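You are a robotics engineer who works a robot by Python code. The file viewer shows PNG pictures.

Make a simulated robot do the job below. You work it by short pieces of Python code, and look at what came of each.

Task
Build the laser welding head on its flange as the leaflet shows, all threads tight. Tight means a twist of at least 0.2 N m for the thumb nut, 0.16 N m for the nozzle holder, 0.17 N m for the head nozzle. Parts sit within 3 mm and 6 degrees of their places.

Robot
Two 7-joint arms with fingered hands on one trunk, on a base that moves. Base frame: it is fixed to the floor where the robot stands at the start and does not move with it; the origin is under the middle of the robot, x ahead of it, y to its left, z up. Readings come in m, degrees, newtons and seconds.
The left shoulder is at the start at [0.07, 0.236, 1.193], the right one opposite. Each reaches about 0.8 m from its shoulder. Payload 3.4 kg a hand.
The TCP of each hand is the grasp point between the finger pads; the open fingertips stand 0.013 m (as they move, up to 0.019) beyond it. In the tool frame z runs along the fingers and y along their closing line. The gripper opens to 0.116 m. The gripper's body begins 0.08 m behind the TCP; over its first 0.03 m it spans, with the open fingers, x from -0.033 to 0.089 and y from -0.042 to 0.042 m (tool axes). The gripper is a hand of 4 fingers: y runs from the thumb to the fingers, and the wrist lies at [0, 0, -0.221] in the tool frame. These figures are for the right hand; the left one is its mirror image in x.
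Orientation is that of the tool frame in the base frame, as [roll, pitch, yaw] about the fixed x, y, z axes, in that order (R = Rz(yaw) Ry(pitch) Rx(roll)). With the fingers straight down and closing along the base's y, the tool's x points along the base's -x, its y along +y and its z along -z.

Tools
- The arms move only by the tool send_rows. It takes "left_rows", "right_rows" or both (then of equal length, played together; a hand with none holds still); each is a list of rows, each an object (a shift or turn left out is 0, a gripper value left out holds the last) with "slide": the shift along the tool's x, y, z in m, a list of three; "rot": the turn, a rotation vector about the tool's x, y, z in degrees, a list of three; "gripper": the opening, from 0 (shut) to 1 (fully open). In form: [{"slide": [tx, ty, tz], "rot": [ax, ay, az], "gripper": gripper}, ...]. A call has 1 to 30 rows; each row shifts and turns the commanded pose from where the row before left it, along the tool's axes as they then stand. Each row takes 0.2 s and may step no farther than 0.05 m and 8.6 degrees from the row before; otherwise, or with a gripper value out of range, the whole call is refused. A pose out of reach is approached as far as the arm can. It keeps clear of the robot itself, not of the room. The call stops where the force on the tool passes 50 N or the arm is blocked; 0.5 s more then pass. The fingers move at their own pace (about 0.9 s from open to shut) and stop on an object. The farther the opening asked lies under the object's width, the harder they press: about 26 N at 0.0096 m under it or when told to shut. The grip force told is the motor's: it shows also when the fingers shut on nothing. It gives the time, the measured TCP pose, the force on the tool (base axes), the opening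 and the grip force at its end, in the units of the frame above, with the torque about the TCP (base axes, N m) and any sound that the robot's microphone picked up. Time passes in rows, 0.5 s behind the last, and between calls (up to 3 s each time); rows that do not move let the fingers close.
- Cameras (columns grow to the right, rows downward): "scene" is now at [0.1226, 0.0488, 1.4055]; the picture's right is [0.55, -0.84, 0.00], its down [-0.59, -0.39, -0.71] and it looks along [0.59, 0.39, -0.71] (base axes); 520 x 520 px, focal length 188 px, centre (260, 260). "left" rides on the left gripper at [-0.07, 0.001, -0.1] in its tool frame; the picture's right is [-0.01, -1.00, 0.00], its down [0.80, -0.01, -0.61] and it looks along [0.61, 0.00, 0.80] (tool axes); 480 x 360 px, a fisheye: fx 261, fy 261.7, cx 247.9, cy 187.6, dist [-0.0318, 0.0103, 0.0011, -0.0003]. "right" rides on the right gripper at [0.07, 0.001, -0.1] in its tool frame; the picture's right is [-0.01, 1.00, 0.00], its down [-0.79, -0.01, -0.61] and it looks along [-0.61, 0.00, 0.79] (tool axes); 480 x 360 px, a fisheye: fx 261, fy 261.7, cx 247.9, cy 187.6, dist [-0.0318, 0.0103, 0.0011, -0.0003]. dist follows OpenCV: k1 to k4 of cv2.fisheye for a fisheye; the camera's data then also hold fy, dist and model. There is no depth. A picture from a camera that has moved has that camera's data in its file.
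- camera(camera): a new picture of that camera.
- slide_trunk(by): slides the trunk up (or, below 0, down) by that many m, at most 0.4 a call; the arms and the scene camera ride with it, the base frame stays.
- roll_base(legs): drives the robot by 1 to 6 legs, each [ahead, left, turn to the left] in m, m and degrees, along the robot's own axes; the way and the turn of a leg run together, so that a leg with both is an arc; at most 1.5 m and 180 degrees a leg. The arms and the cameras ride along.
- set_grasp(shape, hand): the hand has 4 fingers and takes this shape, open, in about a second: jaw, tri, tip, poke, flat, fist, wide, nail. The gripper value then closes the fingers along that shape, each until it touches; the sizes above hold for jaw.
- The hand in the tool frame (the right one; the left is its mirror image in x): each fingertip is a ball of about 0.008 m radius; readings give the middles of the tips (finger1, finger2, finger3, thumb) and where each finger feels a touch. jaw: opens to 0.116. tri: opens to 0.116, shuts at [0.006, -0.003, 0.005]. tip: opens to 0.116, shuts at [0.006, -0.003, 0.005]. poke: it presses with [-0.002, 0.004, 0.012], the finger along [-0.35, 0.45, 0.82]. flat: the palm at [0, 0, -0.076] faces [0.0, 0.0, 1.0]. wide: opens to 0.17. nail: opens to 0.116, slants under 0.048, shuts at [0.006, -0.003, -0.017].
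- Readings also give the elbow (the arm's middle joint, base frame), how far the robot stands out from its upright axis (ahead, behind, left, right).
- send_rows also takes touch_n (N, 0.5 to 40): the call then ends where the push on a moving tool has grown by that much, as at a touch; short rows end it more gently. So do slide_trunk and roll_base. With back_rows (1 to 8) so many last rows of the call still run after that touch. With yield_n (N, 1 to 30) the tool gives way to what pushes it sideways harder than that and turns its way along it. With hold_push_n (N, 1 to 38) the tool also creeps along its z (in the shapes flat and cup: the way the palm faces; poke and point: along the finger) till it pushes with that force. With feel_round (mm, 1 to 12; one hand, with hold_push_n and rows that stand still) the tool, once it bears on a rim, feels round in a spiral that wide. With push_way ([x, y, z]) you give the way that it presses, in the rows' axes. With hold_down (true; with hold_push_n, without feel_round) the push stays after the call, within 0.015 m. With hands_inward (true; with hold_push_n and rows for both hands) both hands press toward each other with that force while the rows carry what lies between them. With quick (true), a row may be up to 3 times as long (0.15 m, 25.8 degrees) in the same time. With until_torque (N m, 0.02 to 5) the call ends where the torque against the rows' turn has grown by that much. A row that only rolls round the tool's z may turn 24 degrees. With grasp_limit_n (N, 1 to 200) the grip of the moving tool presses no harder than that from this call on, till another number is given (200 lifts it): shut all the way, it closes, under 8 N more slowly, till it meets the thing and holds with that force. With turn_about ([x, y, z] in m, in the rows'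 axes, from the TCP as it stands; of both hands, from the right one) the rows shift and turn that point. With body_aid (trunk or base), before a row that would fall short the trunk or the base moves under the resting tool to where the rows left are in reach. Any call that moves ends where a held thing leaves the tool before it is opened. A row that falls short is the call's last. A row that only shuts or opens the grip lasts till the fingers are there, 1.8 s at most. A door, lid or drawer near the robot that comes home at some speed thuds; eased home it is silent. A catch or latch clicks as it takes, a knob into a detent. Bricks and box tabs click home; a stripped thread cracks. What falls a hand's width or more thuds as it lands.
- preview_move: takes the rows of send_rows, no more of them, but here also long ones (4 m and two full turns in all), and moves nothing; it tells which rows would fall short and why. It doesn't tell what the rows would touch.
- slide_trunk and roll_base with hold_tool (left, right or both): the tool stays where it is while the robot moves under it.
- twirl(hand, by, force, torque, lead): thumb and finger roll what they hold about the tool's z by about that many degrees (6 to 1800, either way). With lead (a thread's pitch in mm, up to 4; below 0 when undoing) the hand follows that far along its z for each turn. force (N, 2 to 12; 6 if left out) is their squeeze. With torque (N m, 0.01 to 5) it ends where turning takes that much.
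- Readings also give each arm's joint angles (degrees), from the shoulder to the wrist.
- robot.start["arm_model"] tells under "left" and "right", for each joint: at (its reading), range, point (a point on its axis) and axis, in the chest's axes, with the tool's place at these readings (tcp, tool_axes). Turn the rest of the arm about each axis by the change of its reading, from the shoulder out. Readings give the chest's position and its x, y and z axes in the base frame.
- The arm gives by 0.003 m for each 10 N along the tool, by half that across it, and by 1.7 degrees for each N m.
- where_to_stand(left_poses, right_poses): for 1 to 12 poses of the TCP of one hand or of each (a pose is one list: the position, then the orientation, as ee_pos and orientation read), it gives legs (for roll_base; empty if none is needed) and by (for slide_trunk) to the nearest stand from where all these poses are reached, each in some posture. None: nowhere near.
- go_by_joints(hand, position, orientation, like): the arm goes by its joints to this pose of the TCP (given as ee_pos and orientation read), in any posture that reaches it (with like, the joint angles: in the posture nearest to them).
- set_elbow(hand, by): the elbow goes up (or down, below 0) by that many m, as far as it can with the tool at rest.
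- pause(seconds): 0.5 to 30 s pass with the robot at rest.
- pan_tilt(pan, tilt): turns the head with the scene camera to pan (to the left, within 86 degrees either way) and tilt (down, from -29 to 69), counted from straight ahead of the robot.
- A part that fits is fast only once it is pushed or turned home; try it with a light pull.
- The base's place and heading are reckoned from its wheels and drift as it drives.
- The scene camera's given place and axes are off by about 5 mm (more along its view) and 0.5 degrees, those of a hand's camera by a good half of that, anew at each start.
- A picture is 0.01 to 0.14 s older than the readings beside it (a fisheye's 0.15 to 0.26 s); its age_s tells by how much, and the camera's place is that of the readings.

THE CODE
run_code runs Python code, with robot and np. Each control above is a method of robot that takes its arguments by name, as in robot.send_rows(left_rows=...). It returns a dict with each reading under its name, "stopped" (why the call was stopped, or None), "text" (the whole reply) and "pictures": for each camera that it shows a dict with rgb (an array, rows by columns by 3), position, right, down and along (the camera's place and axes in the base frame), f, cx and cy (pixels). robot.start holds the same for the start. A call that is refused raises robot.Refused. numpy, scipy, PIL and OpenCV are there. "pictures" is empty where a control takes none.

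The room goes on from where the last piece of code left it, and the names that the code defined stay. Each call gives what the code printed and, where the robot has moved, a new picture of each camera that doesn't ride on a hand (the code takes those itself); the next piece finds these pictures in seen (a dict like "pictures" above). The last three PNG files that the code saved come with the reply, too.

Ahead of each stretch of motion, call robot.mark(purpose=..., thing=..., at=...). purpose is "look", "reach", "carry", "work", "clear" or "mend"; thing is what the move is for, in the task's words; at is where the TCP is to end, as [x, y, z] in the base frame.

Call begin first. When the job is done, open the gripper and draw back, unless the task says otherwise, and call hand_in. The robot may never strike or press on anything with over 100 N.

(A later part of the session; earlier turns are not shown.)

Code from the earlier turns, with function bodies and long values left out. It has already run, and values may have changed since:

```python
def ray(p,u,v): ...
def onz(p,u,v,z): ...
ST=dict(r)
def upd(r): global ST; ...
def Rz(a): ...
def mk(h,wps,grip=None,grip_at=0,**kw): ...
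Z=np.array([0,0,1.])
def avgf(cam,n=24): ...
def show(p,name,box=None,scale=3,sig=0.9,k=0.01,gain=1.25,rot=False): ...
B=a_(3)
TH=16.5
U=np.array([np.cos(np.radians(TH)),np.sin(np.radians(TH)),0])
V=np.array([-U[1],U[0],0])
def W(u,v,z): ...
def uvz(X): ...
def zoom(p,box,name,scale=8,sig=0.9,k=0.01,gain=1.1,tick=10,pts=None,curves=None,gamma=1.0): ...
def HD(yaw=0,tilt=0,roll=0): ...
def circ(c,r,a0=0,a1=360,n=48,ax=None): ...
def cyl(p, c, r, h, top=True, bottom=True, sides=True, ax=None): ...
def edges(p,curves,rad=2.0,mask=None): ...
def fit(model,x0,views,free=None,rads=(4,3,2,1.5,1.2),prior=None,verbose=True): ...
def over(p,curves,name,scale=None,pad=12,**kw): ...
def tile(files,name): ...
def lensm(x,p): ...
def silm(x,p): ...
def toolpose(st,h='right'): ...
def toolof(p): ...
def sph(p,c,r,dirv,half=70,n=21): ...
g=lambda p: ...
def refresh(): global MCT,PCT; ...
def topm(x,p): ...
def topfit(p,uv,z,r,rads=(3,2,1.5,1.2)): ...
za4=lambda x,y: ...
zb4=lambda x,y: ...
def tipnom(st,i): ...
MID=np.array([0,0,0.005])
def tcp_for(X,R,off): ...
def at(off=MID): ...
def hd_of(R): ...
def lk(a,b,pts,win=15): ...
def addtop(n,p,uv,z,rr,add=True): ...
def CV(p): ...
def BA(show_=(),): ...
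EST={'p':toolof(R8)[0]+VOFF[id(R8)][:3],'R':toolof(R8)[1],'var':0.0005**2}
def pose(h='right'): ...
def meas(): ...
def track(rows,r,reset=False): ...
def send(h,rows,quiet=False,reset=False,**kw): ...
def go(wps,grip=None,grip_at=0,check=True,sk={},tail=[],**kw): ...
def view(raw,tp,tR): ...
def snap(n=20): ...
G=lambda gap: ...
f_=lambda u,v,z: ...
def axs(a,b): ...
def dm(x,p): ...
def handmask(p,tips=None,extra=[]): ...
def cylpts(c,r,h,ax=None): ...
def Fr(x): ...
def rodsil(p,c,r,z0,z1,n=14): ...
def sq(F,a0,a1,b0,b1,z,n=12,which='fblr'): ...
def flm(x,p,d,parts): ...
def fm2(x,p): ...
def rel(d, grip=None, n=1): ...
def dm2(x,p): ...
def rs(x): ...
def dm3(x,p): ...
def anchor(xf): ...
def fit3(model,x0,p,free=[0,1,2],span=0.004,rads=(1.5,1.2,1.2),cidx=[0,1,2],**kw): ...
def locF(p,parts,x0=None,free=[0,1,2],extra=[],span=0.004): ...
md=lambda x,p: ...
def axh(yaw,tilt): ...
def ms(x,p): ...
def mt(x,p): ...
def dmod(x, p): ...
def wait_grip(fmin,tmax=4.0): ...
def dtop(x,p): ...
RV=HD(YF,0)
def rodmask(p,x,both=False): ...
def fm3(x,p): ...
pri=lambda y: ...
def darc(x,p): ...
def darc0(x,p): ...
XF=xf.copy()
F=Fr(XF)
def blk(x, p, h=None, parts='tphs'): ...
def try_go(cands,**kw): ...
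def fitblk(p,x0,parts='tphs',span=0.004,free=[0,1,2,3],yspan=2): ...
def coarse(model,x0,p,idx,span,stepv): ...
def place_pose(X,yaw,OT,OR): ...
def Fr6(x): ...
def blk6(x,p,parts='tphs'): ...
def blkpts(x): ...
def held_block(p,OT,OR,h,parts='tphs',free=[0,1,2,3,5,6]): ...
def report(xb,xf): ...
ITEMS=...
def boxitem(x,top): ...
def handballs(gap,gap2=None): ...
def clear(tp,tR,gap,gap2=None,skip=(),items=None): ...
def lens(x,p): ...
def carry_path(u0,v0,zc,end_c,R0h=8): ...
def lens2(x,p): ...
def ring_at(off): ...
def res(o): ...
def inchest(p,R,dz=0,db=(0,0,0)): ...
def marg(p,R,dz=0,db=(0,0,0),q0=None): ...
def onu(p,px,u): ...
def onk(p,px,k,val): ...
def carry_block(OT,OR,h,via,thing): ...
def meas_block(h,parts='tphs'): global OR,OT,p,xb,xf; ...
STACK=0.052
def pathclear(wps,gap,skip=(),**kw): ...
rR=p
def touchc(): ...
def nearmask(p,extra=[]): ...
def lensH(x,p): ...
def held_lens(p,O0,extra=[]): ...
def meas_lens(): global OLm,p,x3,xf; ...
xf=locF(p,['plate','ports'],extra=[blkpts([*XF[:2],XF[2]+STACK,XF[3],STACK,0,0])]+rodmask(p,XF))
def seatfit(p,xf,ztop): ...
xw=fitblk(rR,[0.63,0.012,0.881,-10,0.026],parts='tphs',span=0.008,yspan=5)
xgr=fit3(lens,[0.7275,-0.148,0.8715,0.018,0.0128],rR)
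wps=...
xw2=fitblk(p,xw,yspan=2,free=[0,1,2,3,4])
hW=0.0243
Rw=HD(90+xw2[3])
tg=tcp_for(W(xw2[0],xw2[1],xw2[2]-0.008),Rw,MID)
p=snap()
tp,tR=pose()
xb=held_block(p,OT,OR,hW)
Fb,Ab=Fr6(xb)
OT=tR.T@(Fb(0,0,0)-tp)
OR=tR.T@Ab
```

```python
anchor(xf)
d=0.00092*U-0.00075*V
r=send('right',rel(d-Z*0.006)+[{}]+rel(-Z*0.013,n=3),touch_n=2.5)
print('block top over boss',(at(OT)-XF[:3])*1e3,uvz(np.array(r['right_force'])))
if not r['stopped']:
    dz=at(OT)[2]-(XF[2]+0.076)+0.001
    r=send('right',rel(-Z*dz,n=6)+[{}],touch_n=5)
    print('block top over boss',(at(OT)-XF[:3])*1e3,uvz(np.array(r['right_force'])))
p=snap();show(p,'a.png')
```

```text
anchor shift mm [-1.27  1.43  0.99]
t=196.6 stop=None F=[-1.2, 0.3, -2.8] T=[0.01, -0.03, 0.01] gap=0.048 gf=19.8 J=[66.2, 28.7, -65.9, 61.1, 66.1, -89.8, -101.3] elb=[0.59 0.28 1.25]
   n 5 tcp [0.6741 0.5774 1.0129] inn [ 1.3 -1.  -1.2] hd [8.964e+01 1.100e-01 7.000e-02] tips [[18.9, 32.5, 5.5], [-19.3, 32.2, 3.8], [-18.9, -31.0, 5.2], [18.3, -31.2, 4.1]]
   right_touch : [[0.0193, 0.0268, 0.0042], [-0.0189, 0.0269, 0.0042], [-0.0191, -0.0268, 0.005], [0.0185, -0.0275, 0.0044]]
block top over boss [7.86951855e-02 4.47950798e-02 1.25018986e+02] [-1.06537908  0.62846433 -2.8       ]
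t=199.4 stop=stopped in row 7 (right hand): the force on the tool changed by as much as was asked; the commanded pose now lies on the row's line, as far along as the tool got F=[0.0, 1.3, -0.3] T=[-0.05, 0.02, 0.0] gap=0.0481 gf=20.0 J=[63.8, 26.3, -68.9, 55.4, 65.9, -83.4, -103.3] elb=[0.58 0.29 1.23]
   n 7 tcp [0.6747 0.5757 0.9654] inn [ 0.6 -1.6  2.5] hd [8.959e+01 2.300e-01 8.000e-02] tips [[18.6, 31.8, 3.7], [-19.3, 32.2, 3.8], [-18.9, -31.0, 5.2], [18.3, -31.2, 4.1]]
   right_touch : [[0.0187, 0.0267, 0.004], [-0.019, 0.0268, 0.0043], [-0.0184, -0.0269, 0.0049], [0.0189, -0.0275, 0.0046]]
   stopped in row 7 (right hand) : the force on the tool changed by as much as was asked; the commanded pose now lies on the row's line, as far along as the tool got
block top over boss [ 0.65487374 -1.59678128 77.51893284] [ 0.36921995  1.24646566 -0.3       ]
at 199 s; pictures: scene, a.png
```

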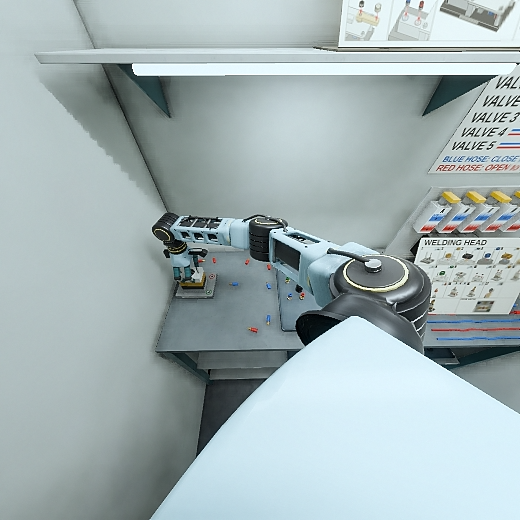

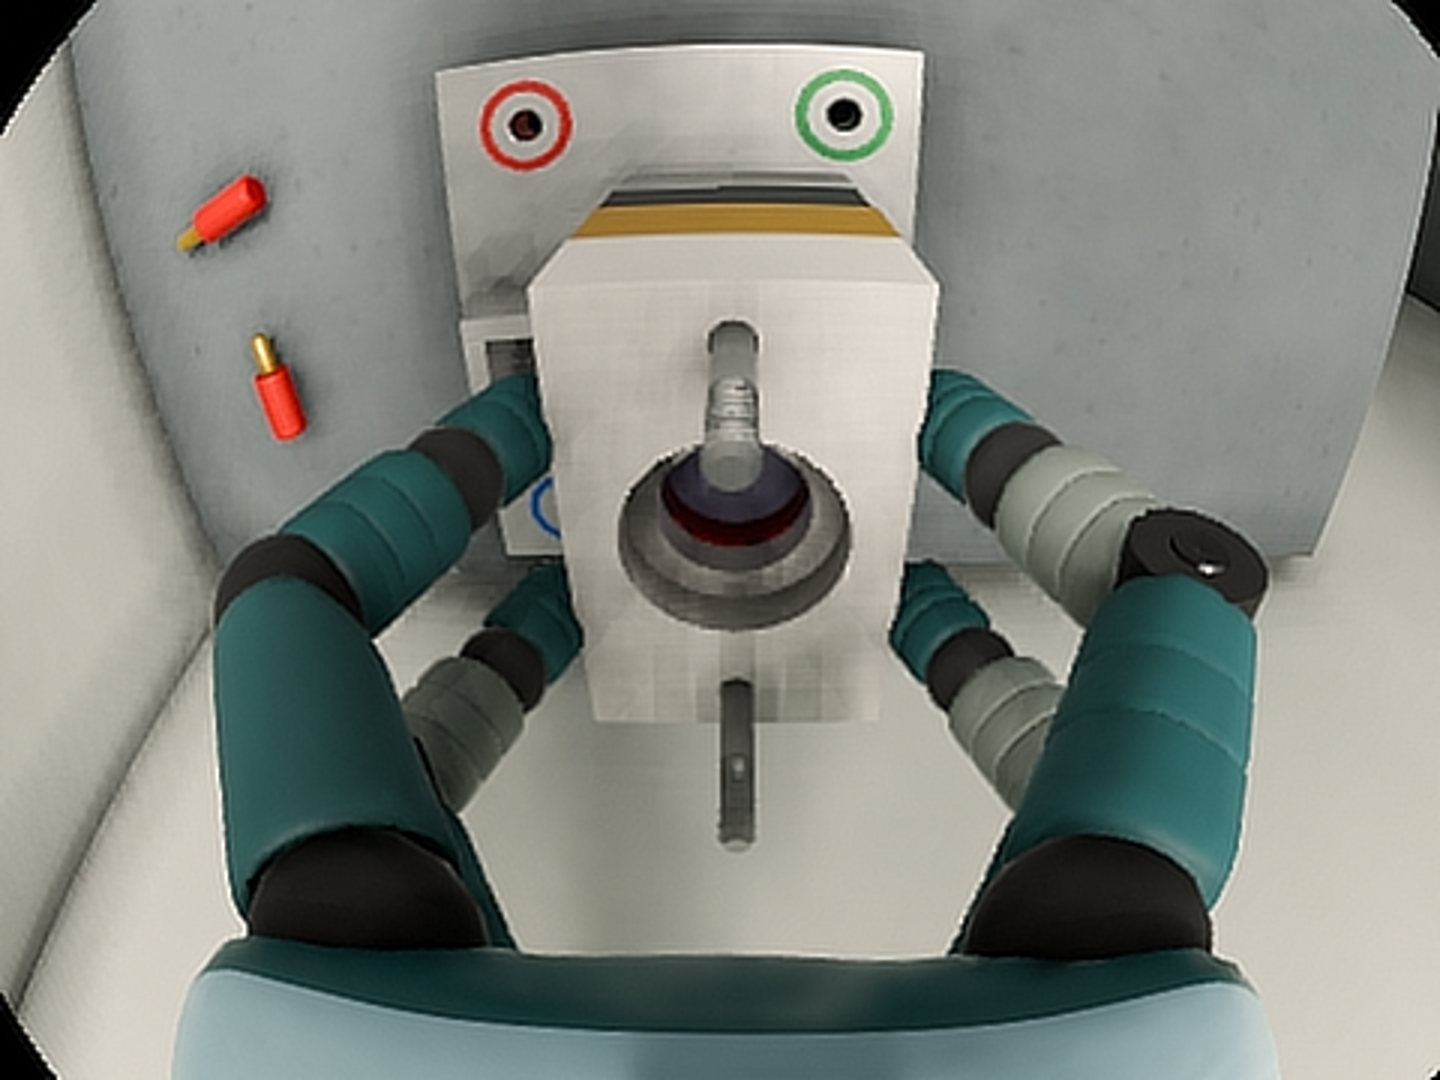

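```python
robot.mark(purpose='clear',thing='white block',at=tcp_for(F(0,0,0.13),RV,MID).tolist())
r=send('right',[{'gripper':G(0.068)},{},{}])
p=snap();STACK=0.078
xf=locF(p,['plate','ports'],extra=[blkpts([*XF[:2],XF[2]+STACK,XF[3],STACK,0,0])]+rodmask(p,XF))
p['mask']=handmask(p,extra=rodmask(p,xf,True));xs=fitblk(p,[*xf[:2],xf[2]+STACK,xf[3],0.026],parts='tp',span=0.002,yspan=1);print((xs[:3]-xf[:3])*1e3,xs[3]-xf[3])
anchor(xf)
ITEMS['leaflet']=[(u_,-0.232,0.01,0.86+(u_-0.55)/0.15*0.26) for u_ in np.arange(0.55,0.705,0.01)]
for hd in range(-20,101,10):
    R_=HD(hd);t_=tcp_for(W(0.7278,-0.151,0.867),R_,MID);print(hd,clear(t_,R_,0.037,skip=('green',)),marg(t_,R_,q0=[50,101,-116,77,126,-31,-100]))
```

```text
t=201.1 stop=None F=[-0.3, -0.6, 0.5] T=[-0.03, -0.02, -0.02] gap=0.0682 gf=0.1 J=[63.8, 26.3, -68.9, 55.4, 65.9, -83.5, -103.3] elb=[0.58 0.29 1.23]
   n 3 tcp [0.6747 0.5757 0.9654] inn [-0.1 -0.2  0.1] hd [8.959e+01 2.300e-01 8.000e-02] tips [[19.0, 42.5, 4.5], [-19.3, 42.0, 3.4], [-18.5, -41.8, 4.4], [19.6, -41.6, 3.1]]
   left_mean force : [-0.14, 0.1, -0.02]
   right_mean force : [0.15, 0.37, 0.1]
  med|res| 0.11 n 105 / 168
  med|res| 0.14 n 79 / 96
[ 0.22680179 -0.87170728 78.30820142] -0.28105175283742645
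anchor shift mm [-0.71  0.49  0.9 ]
-20 [('leaflet', np.float64(15.6)), ('ring', np.float64(19.1))] (-82, array([ -33.,   89.,  -57.,   47.,  164.,  -42., -110.]))
-10 [('leaflet', np.float64(11.1)), ('ring', np.float64(15.0))] (-82, array([ -33.,   89.,  -57.,   47.,  164.,  -42., -120.]))
0 [('leaflet', np.float64(8.3)), ('ring', np.float64(12.6))] (-82, array([ -33.,   89.,  -57.,   47.,  164.,  -42., -130.]))
10 [('leaflet', np.float64(10.1)), ('ring', np.float64(12.0))] (-82, array([ -34.,   89.,  -56.,   47.,  164.,  -42., -140.]))
20 [('ring', np.float64(13.0)), ('leaflet', np.float64(15.6))] (-82, array([ -34.,   89.,  -56.,   47.,  164.,  -42., -150.]))
30 [('leaflet', np.float64(15.2)), ('ring', np.float64(15.9))] (-82, array([ -35.,   89.,  -55.,   47.,  164.,  -42., -160.]))
40 [('leaflet', np.float64(4.8)), ('ring', np.float64(19.8))] (-81, array([ -36.,   89.,  -54.,   47.,  164.,  -42., -170.]))
50 [('leaflet', np.float64(-4.1)), ('ring', np.float64(24.4))] (-71, array([  -7.,   90.,  -85.,   49.,  164.,  -40., -172.]))
60 [('leaflet', np.float64(-11.3)), ('ring', np.float64(29.7))] (-67, array([  26.,   91., -117.,   51.,  164.,  -38., -172.]))
70 [('leaflet', np.float64(-16.3)), ('ring', np.float64(32.8))] (-78, array([  65.,   92., -147.,   51.,  164.,  -38., -172.]))
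80 [('leaflet', np.float64(-11.7)), ('ring', np.float64(27.3))] (-56, array([ 130.,  125., -140.,   49.,   82.,  -64., -172.]))
90 [('leaflet', np.float64(-0.8)), ('ring', np.float64(22.3))] (-99, array([ 129.,  125., -141.,   49.,   85.,  -63., -172.]))
100 [('leaflet', np.float64(11.5)), ('ring', np.float64(18.1))] (-142, array([ 128.,  124., -141.,   49.,   85.,  -63., -172.]))
at 201 s; pictures: scene
```

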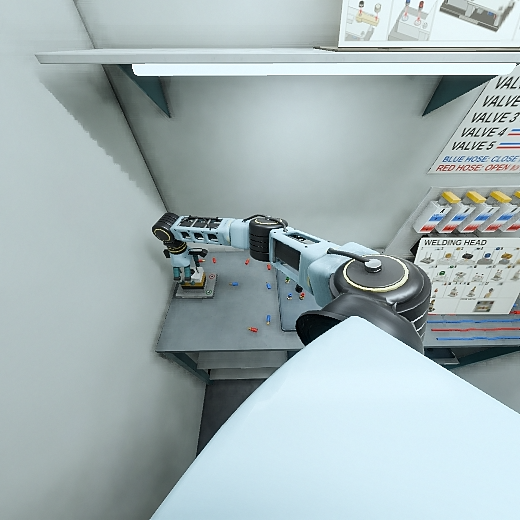

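```python
Rg=HD(20);tg=tcp_for(W(0.7278,-0.151,0.867),Rg,MID);tp=tg+Z*0.033
for q0 in ([120,128,-128,59,81,-69,-120],[90,110,-130,55,110,-50,-110],[70,100,-125,55,130,-40,-110]):
    print(marg(tg,Rg,q0=q0),marg(tp,Rg,q0=q0))
wps=[(tcp_for(F(0,0,0.135),RV,MID),RV),(F(-0.005,-0.10,0.15),HD(84)),(W(0.675,0.17,1.0),HD(55)),(W(0.715,-0.10,0.945),Rg),(tp,Rg)]
print(pathclear(wps,0.04,step=0.045,blend=0.025))
rows=mk('right',wps+[(tg,Rg)],step=0.045,blend=0.025);print(len(rows),robot.preview_move(right_rows=rows)['text'])
# leaflet's left edge from the views at hand
print([ (n,uvz(onz(rR,*B(*px),0.8525)).round(3)) for n,px in [('foot corner',(48,175)),('foot',(85,15))]])
s=avgf('scene',10);zoom(s,(400,220,480,340),'a.png',scale=7)
```

```text
(16, array([ 140.,  131., -130.,   49.,   65.,  -72., -127.])) (18, array([ 126.,  129., -128.,   56.,   76.,  -71., -122.]))
(16, array([ 140.,  131., -130.,   49.,   65.,  -72., -127.])) (18, array([ 126.,  129., -128.,   56.,   76.,  -71., -122.]))
(-83, array([ -32.,   89.,  -58.,   47.,  164.,  -42., -150.])) (18, array([ 126.,  129., -128.,   56.,   76.,  -71., -122.]))
('leaflet', np.float64(15.4))
21 every row is in reach
right fingertips at the last pose, as now bent (base frame): [[0.702, 0.086, 0.865], [0.733, 0.109, 0.866], [0.783, 0.041, 0.865], [0.752, 0.019, 0.866]]
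[('foot corner', array([ 0.748, -0.228,  0.852])), ('foot', array([ 0.705, -0.228,  0.852]))]
at 201 s; pictures: scene, a.png
```

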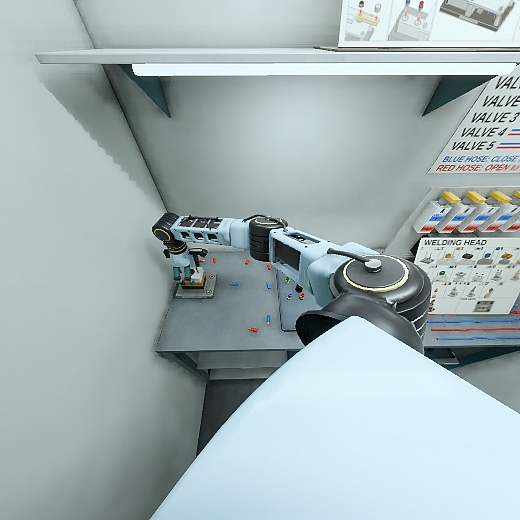

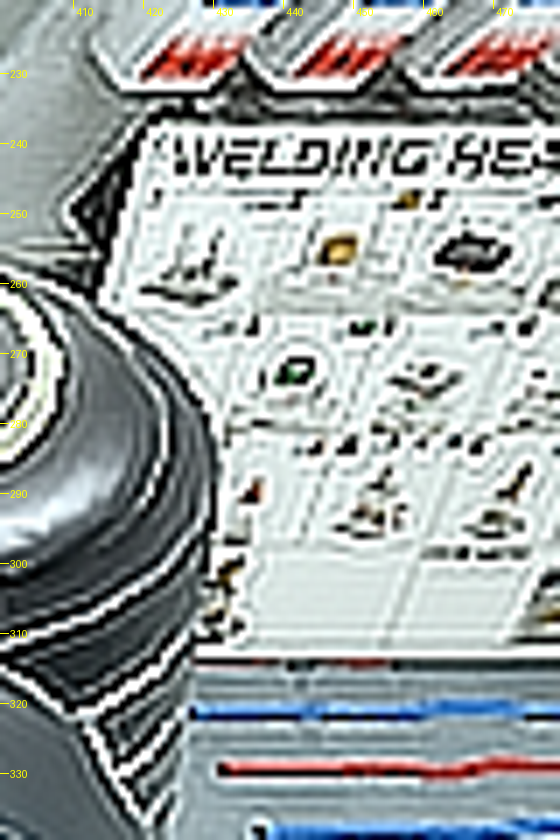

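```python
robot.mark(purpose='reach',thing='green lens',at=tg.tolist())
r=try_go([wps],grip=G(0.037),grip_at=4,step=0.045,blend=0.025)
p=snap();p['mask']=handmask(p);show(p,'a.png')
x=fit3(lens,[0.7278,-0.151,0.8715,0.018,0.0128],p);print(x);over(p,lens(x,p),'b.png');rGr=p
```

```text
path 0 20
t=206.3 stop=None F=[0.7, -1.4, -0.3] T=[-0.03, 0.01, -0.05] gap=0.0374 gf=0.0 J=[68.0, 101.2, -139.7, 55.3, 152.1, -42.7, -137.4] elb=[ 0.54 -0.03  1.33]
   n 22 tcp [ 0.7286 -0.1507  0.9024] inn [ 1.1  0.3 -3.2] hd [19.99  0.02  0.09] tips [[19.0, 26.6, 4.7], [-19.2, 27.1, 5.3], [-17.3, -25.6, 3.9], [19.0, -26.8, 4.2]]
   left_mean force : [0.05, 0.09, 0.05]
   right_mean force : [0.3, -0.08, -0.62]
  med|res| 0.17 n 77 / 79
[ 0.72673186 -0.15145291  0.87190878  0.018       0.0128    ]
at 206 s; pictures: scene, a.png, b.png
```

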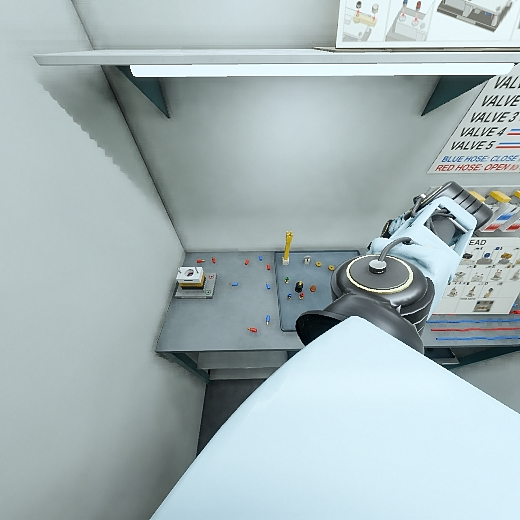

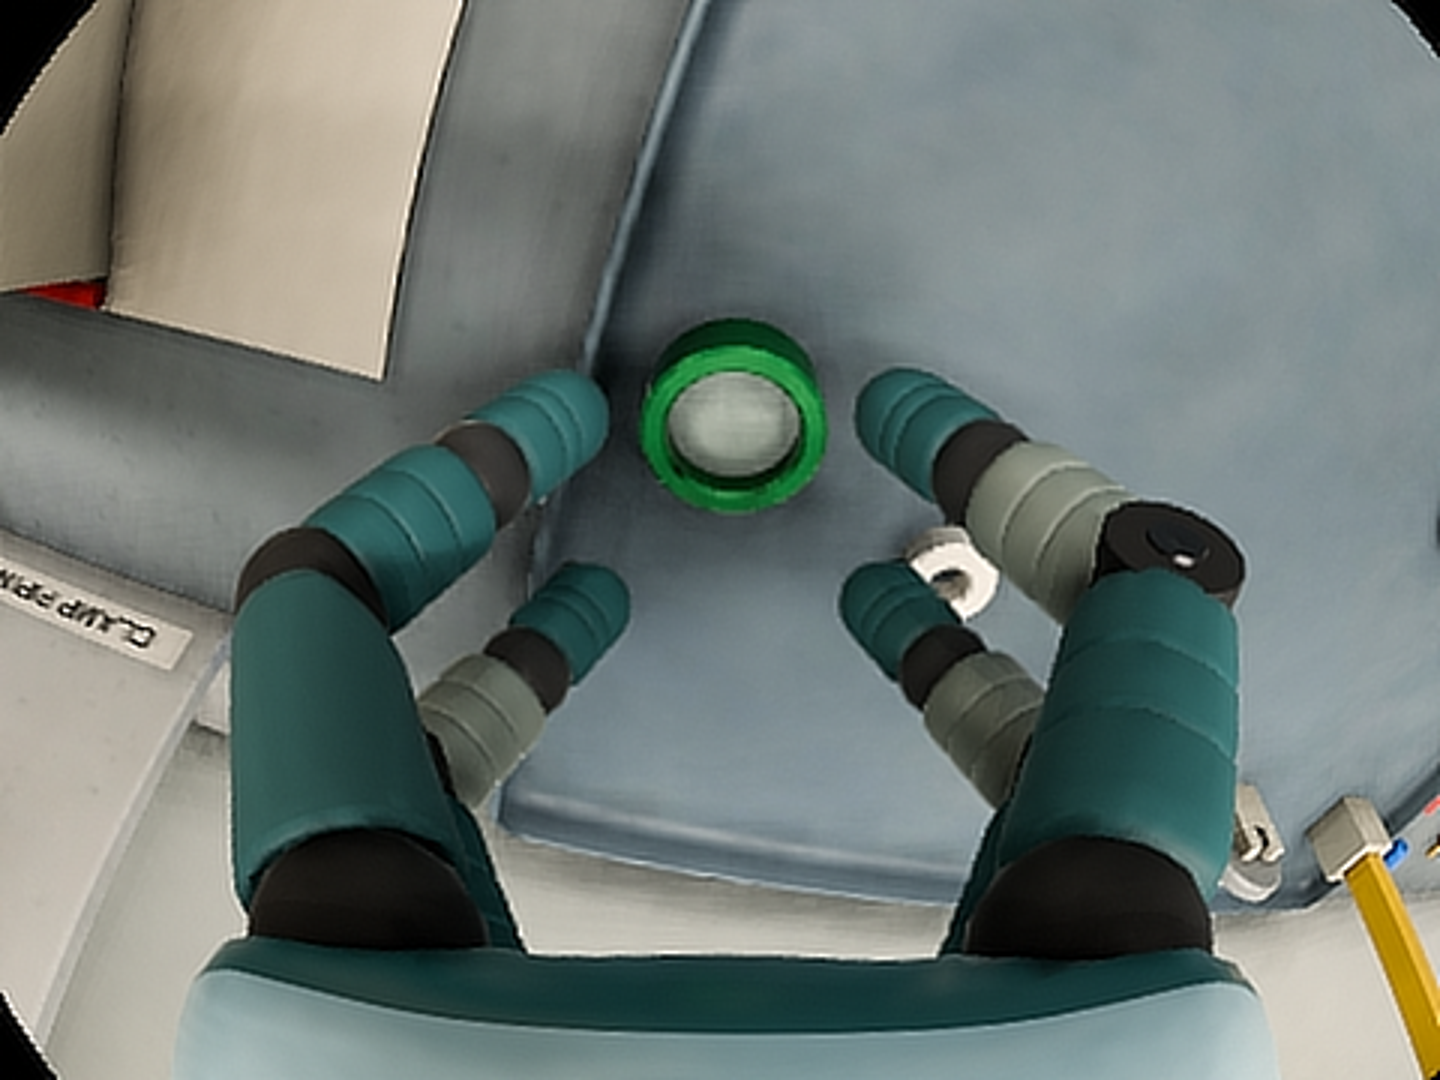

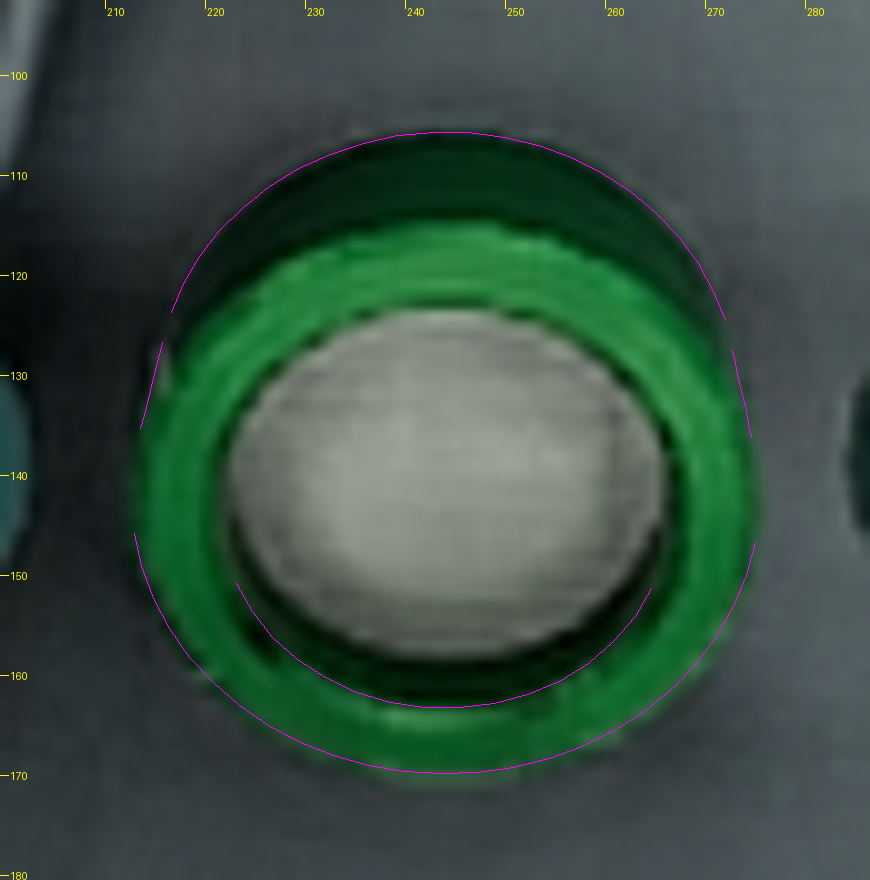

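```python
for z in (0.858,0.862,0.866,0.870):
    a=[uvz(onz(rGr,*B(*px),z))[:2].round(4) for px in [(695,15),(630,210),(597,330),(535,590)]]
    b=[uvz(onz(rR,*B(*px),z))[:2].round(4) for px in [(180,10),(135,170),(108,330),(101,480)]]
    print(z,a,b)
zoom(p,(170,80,250,160),'a.png',scale=10,gamma=0.7)
```

```text
0.858 [array([ 0.6554, -0.1837]), array([ 0.6946, -0.1831]), array([ 0.7201, -0.1824]), array([ 0.79  , -0.1813])] [array([ 0.6953, -0.1926]), array([ 0.7337, -0.1919]), array([ 0.7775, -0.1912]), array([ 0.8278, -0.1894])]
0.862 [array([ 0.6555, -0.1834]), array([ 0.6937, -0.1828]), array([ 0.7185, -0.1822]), array([ 0.7865, -0.1811])] [array([ 0.6943, -0.1895]), array([ 0.7317, -0.1888]), array([ 0.7743, -0.1882]), array([ 0.8232, -0.1863])]
0.866 [array([ 0.6557, -0.1832]), array([ 0.6927, -0.1826]), array([ 0.7168, -0.1819]), array([ 0.7829, -0.1809])] [array([ 0.6933, -0.1864]), array([ 0.7297, -0.1857]), array([ 0.7711, -0.1851]), array([ 0.8187, -0.1833])]
0.87 [array([ 0.6558, -0.1829]), array([ 0.6918, -0.1823]), array([ 0.7152, -0.1817]), array([ 0.7793, -0.1807])] [array([ 0.6923, -0.1833]), array([ 0.7276, -0.1826]), array([ 0.7678, -0.182 ]), array([ 0.8141, -0.1803])]
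at 206 s; pictures: a.png
```

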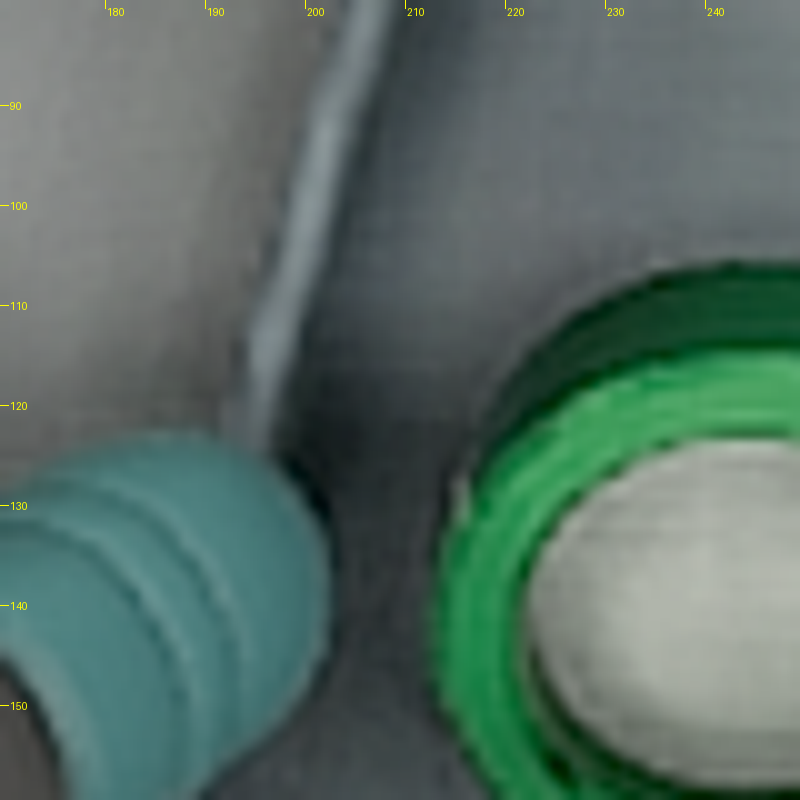

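```python
def onplane_tool(p,px,xv=0.019):
    o,d=ray(p,*px);tp,tR=p['tp'],p['tR'];o=tR.T@(o-tp);d=tR.T@d;return o+d*(xv-o[0])/d[0]
print([onplane_tool(p,q).round(4) for q in [(187,138),(162,156),(106,190)]])
xgl=x;Rg=HD(1)
c=W(*x[:3])
t1=tcp_for(c+V*0.0018+Z*0.012,Rg,MID);t2=tcp_for(c+V*0.0018-Z*0.0005,Rg,MID);t3=tcp_for(c+V*0.0045-Z*0.0048,Rg,MID)
print(robot.preview_move(right_rows=mk('right',[(t1,Rg),(t2,Rg),(t3,Rg)],step=0.02,blend=0))['text'])
r=go([(t1,Rg)],grip=G(0.027),step=0.02,tail=[{},{}])
p=snap();p['mask']=handmask(p);show(p,'a.png')
x=fit3(lens,x,p,span=0.002);print(x,at())
```

```text
[array([ 0.019 , -0.0262,  0.0062]), array([ 0.019 , -0.034 , -0.0098]), array([ 0.019 , -0.0508, -0.0328])]
every row is in reach
right fingertips at the last pose, as now bent (base frame): [[0.713, 0.085, 0.869], [0.749, 0.098, 0.868], [0.765, 0.047, 0.869], [0.729, 0.035, 0.869]]
t=207.8 stop=None F=[-0.5, 0.7, -0.1] T=[0.0, 0.03, 0.01] gap=0.0259 gf=0.0 J=[68.1, 97.9, -145.6, 54.0, 160.5, -40.5, -122.5] elb=[ 0.55 -0.03  1.32]
   n 7 tcp [ 0.727  -0.1496  0.889 ] inn [0.6 0.1 0.1] hd [1.26 0.16 0.12] tips [[19.2, 20.7, 5.0], [-18.9, 21.3, 4.8], [-19.2, -20.8, 4.6], [18.8, -21.7, 5.5]]
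   left_mean force : [0.27, 0.03, -0.44]
   right_mean force : [-0.39, -0.4, -0.07]
  med|res| 0.14 n 52 / 79
[ 0.72732156 -0.1519762   0.87235518  0.018       0.0128    ] [ 0.72703295 -0.14961163  0.88396613]
at 208 s; pictures: scene, a.png
```

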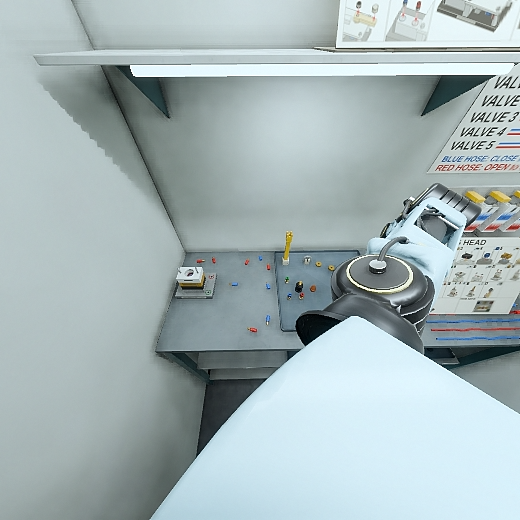

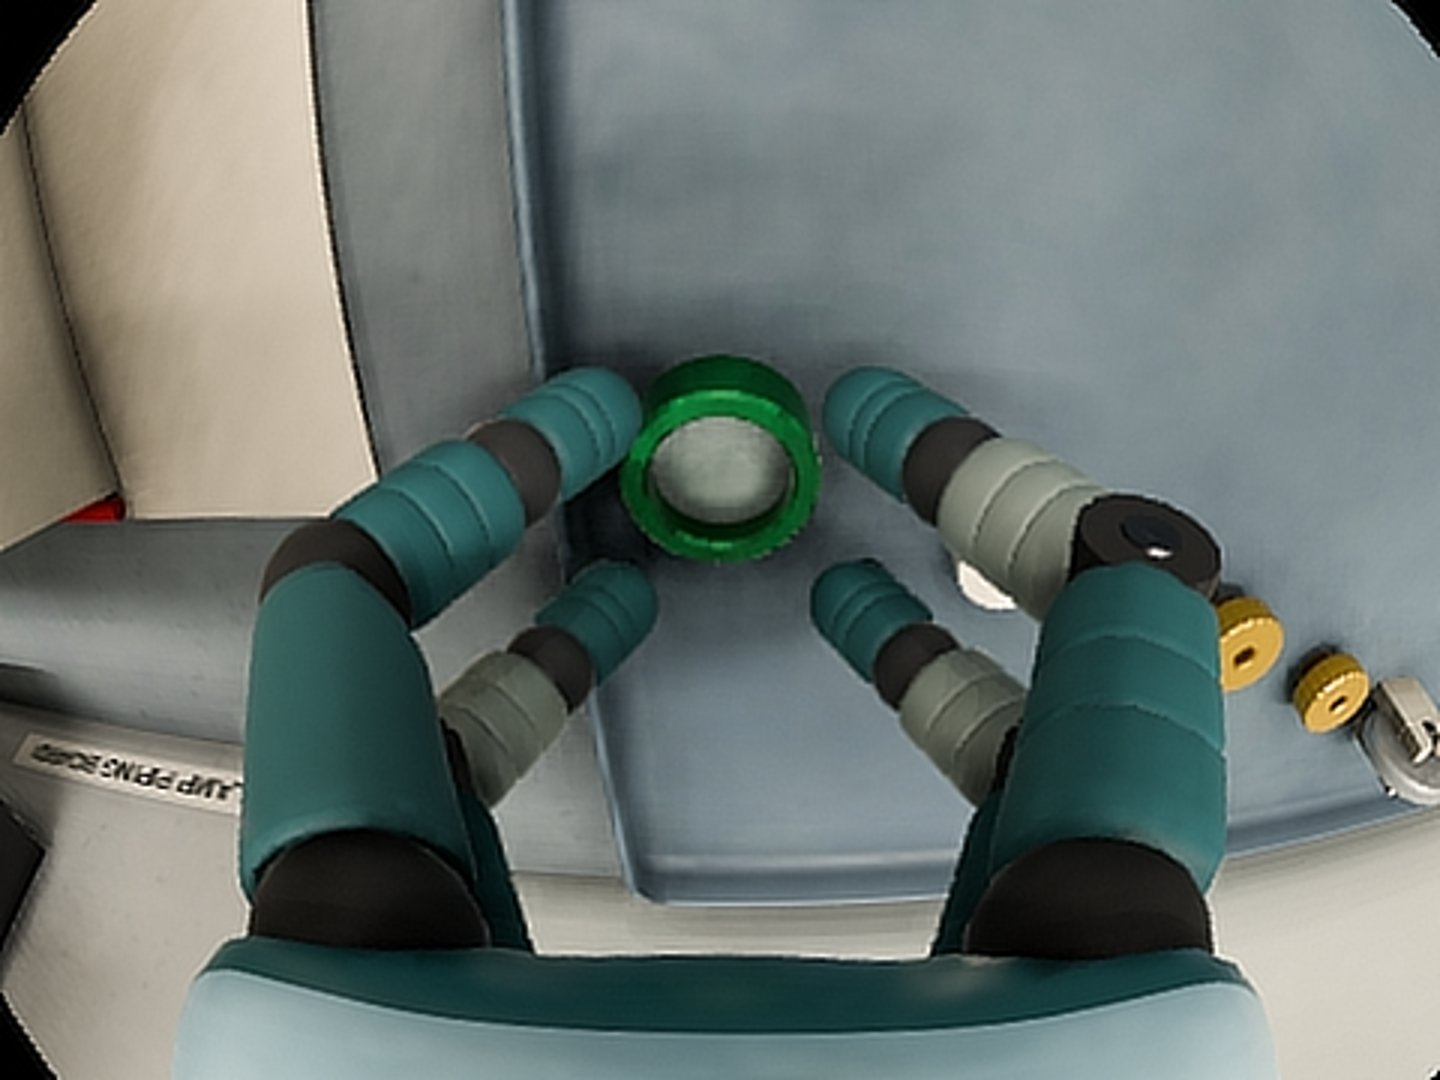

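```python
c=W(*x[:3]);Rg=pose()[1]
t2=tcp_for(c+V*0.0022-Z*0.0005,Rg,MID);t3=tcp_for(c+V*0.0045-Z*0.0046,Rg,MID)
r=send('right',rel(t2-pose()[0],n=2)+rel(t3-t2)+[{}],touch_n=6)
r=send('right',[{'gripper':0.0},{},{}],grasp_limit_n=14)
wait_grip(9,3)
p=snap();x3,OL=held_lens(p,np.array([0.001,0.0,0.0005]));print(OL,touchc())
over(p,lensH(x3,p),'a.png',pad=30)
```

```text
t=208.6 stop=None F=[-0.3, 0.3, -0.1] T=[0.01, -0.01, 0.01] gap=0.026 gf=0.0 J=[68.2, 96.8, -147.5, 53.8, 163.4, -39.8, -123.8] elb=[ 0.55 -0.02  1.32]
   n 4 tcp [ 0.7264 -0.148   0.8844] inn [-0.9 -0.5 11.7] hd [1.23 0.11 0.11] tips [[19.2, 20.7, 5.0], [-18.9, 21.3, 4.8], [-19.2, -20.8, 4.6], [18.8, -21.7, 5.5]]
   right hand out of reach, approached as far as the arm can : row 2 (row 2: joint 3, 5 at its end (1 is at the shoulder); short by 0.007 m and 0.0 degrees)
t=210.4 stop=None F=[-0.5, -0.3, -0.6] T=[0.0, -0.05, -0.01] gap=0.0003 gf=10.7 J=[68.1, 96.8, -147.5, 53.8, 163.4, -39.8, -123.9] elb=[ 0.55 -0.02  1.32]
   n 3 tcp [ 0.7264 -0.148   0.8844] inn [-0.  0. -0.] hd [1.23 0.11 0.11] tips [[19.1, 9.9, 4.7], [-19.8, 11.0, 4.4], [-19.1, -11.5, 5.4], [19.9, -3.7, 4.0]]
   left_mean force : [0.01, -0.06, 0.03]
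   right_mean force : [0.02, -0.14, 0.15]
   right_touch : [[0.0146, 0.0067, 0.0104], [-0.0136, 0.0125, 0.0141], [-0.0139, -0.0126, 0.0144], [0.0175, -0.0012, 0.0114]]
  grip 10.7 gap 0.0003 t 0.0 tips [[19.1, 9.9, 4.7], [-19.8, 11.0, 4.4], [-19.1, -11.5, 5.4], [19.9, -3.7, 4.0]] touch [[0.0146, 0.0067, 0.0104], [-0.0136, 0.0125, 0.0141], [-0.0139, -0.0126, 0.0144], [0.0175, -0.0012, 0.0114]] F [-0.5, -0.3, -0.6]
  med|res| 0.18 n 25 / 86
[0.00304693 0.00214335 0.00287123] [0.00115  0.00135  0.012575]
at 210 s; pictures: scene, a.png
```

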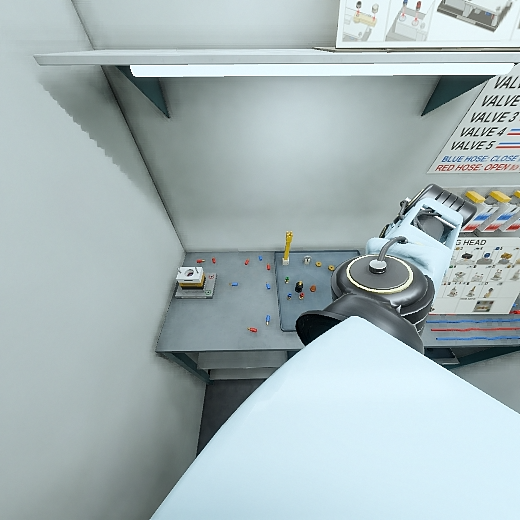

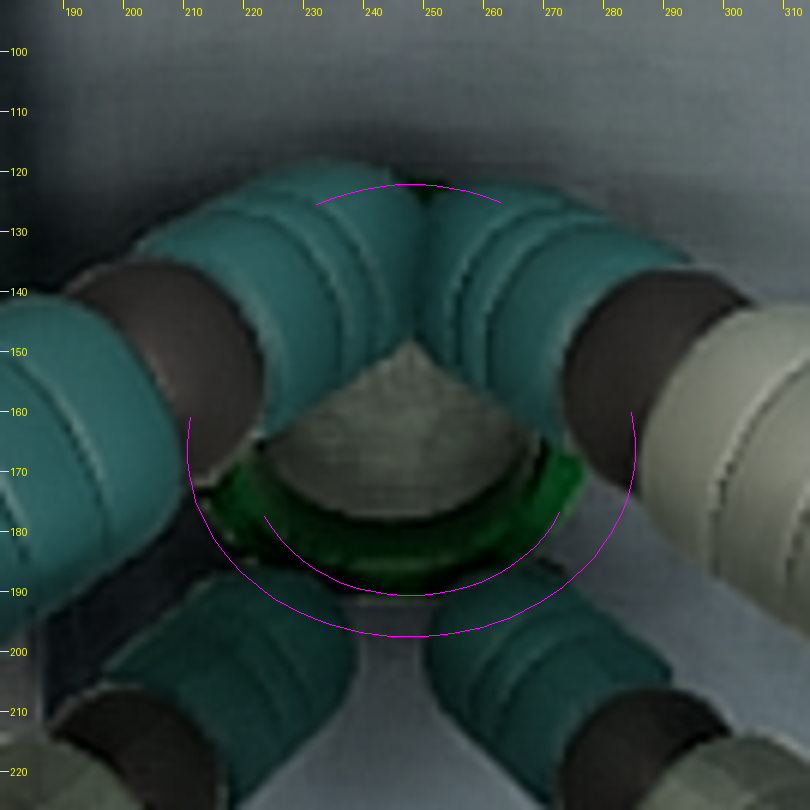

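```python
robot.mark(purpose='mend',thing='green lens',at=t3.tolist())
r=send('right',[{'gripper':G(0.029)},{},{}])
p=snap();p['mask']=handmask(p);show(p,'a.png')
p['mask']=nearmask(p)
x=fit3(lens,x,p,span=0.005);print(x,at());over(p,lens(x,p),'b.png')
```

```text
t=211.8 stop=None F=[0.2, 0.1, -0.5] T=[0.01, -0.02, -0.03] gap=0.0291 gf=0.1 J=[68.1, 96.8, -147.6, 53.8, 163.4, -39.8, -123.9] elb=[ 0.55 -0.02  1.32]
   n 3 tcp [ 0.7264 -0.148   0.8844] inn [-0.  0.  0.] hd [1.23 0.11 0.11] tips [[19.0, 23.8, 4.8], [-19.4, 22.9, 5.4], [-18.0, -22.9, 5.3], [19.3, -23.0, 5.4]]
   left_mean force : [-0.11, -0.13, 0.12]
   right_mean force : [0.11, 0.15, 0.07]
  med|res| 0.13 n 68 / 79
[ 0.72603431 -0.14855059  0.87205899  0.018       0.0128    ] [ 0.72643025 -0.14798498  0.87942152]
at 212 s; pictures: scene, a.png, b.png
```

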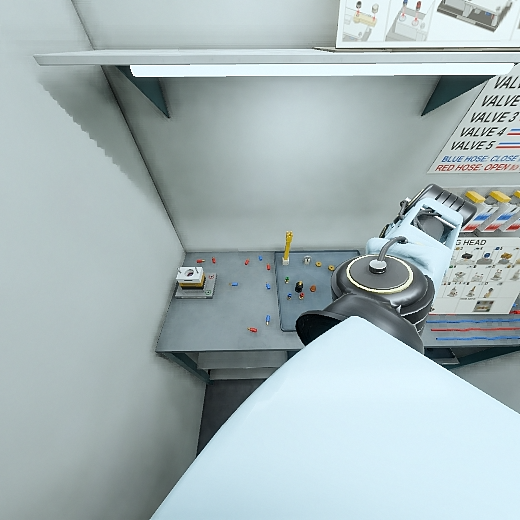

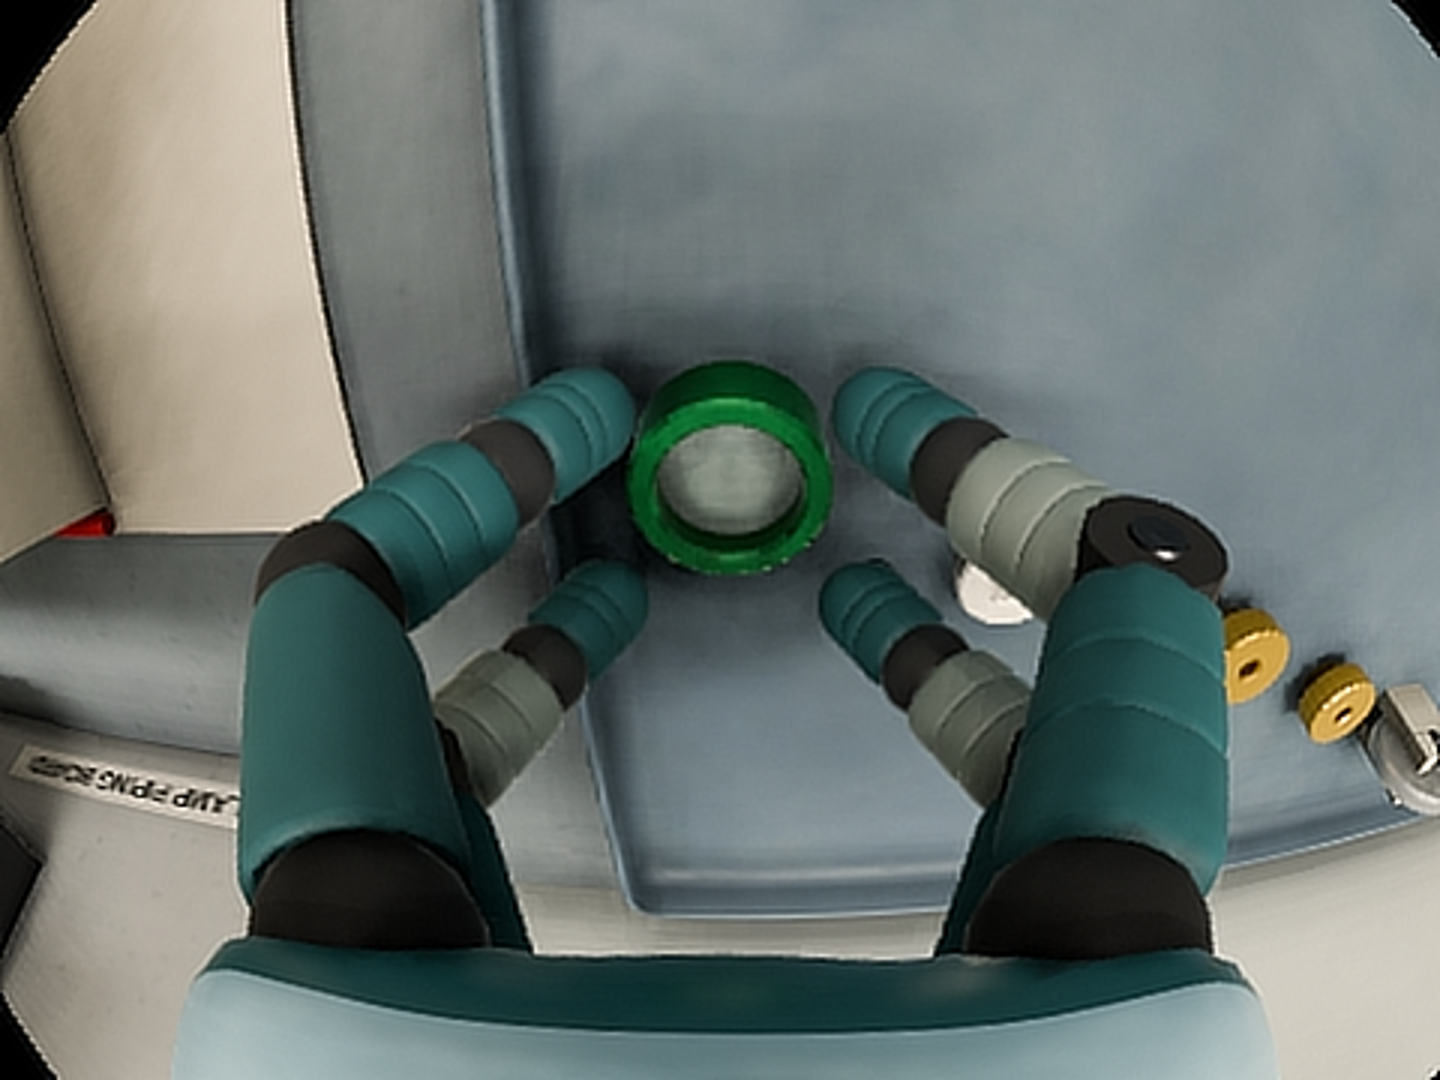

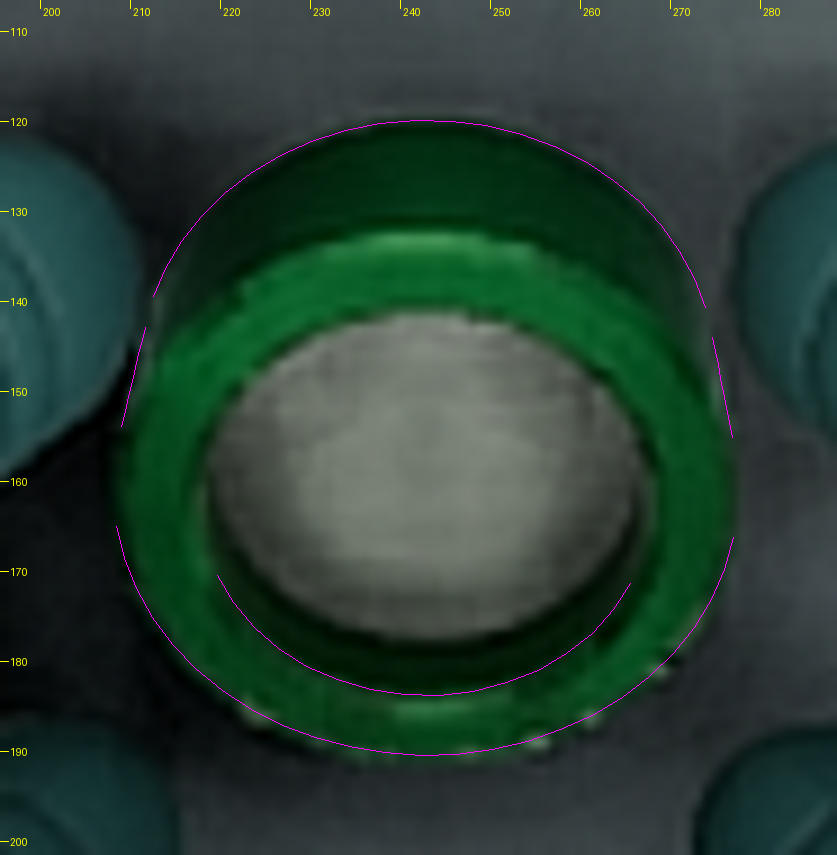

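```python
robot.mark(purpose='reach',thing='green lens',at=(pose()[0]+V*0.0025-Z*0.012).tolist())
r=send('right',rel(V*0.0025))
e0=EST['p'].copy();z0=ST['chest position'][2]
r=upd(robot.slide_trunk(by=-0.012,touch_n=6));print(r['stopped'],r['right_force'],r.get('right_touch'),r['right_joint angles'],r['trunk travel left (down, up)'])
EST['p']=e0-Z*0.012;EST['var']=0.0007**2;print((np.array(ST['right_ee_pos'])-EST['p'])*1e3)
p=snap();p['mask']=nearmask(p);x=fit3(lens,x,p,span=0.004);print(x,at(),(at()-x[:3])*1e3);show(p,'a.png')
```

```text
t=212.4 stop=None F=[0.1, -0.3, 0.1] T=[-0.02, 0.0, 0.01] gap=0.0291 gf=0.1 J=[67.9, 96.8, -146.9, 54.0, 162.7, -39.7, -123.2] elb=[ 0.55 -0.02  1.32]
   n 1 tcp [ 0.7267 -0.1461  0.8846] inn [ 0.5 -1.2  0.4] hd [1.25 0.11 0.07] tips [[19.0, 23.8, 4.8], [-19.4, 22.9, 5.4], [-18.0, -22.9, 5.3], [19.3, -23.0, 5.4]]
None [0.0, 0.0, 0.1] None [67.7, 97.2, -146.1, 54.3, 161.8, -39.7, -122.8] [-0.832, 0.108]
[0.64656993 0.47728162 0.06840988]
  med|res| 0.19 n 69 / 79
[ 0.72549126 -0.14871842  0.87221931  0.018       0.0128    ] [ 0.72669833 -0.14607715  0.8676316 ] [ 1.2070652   2.64126834 -4.58770387]
at 214 s; pictures: scene, a.png
```

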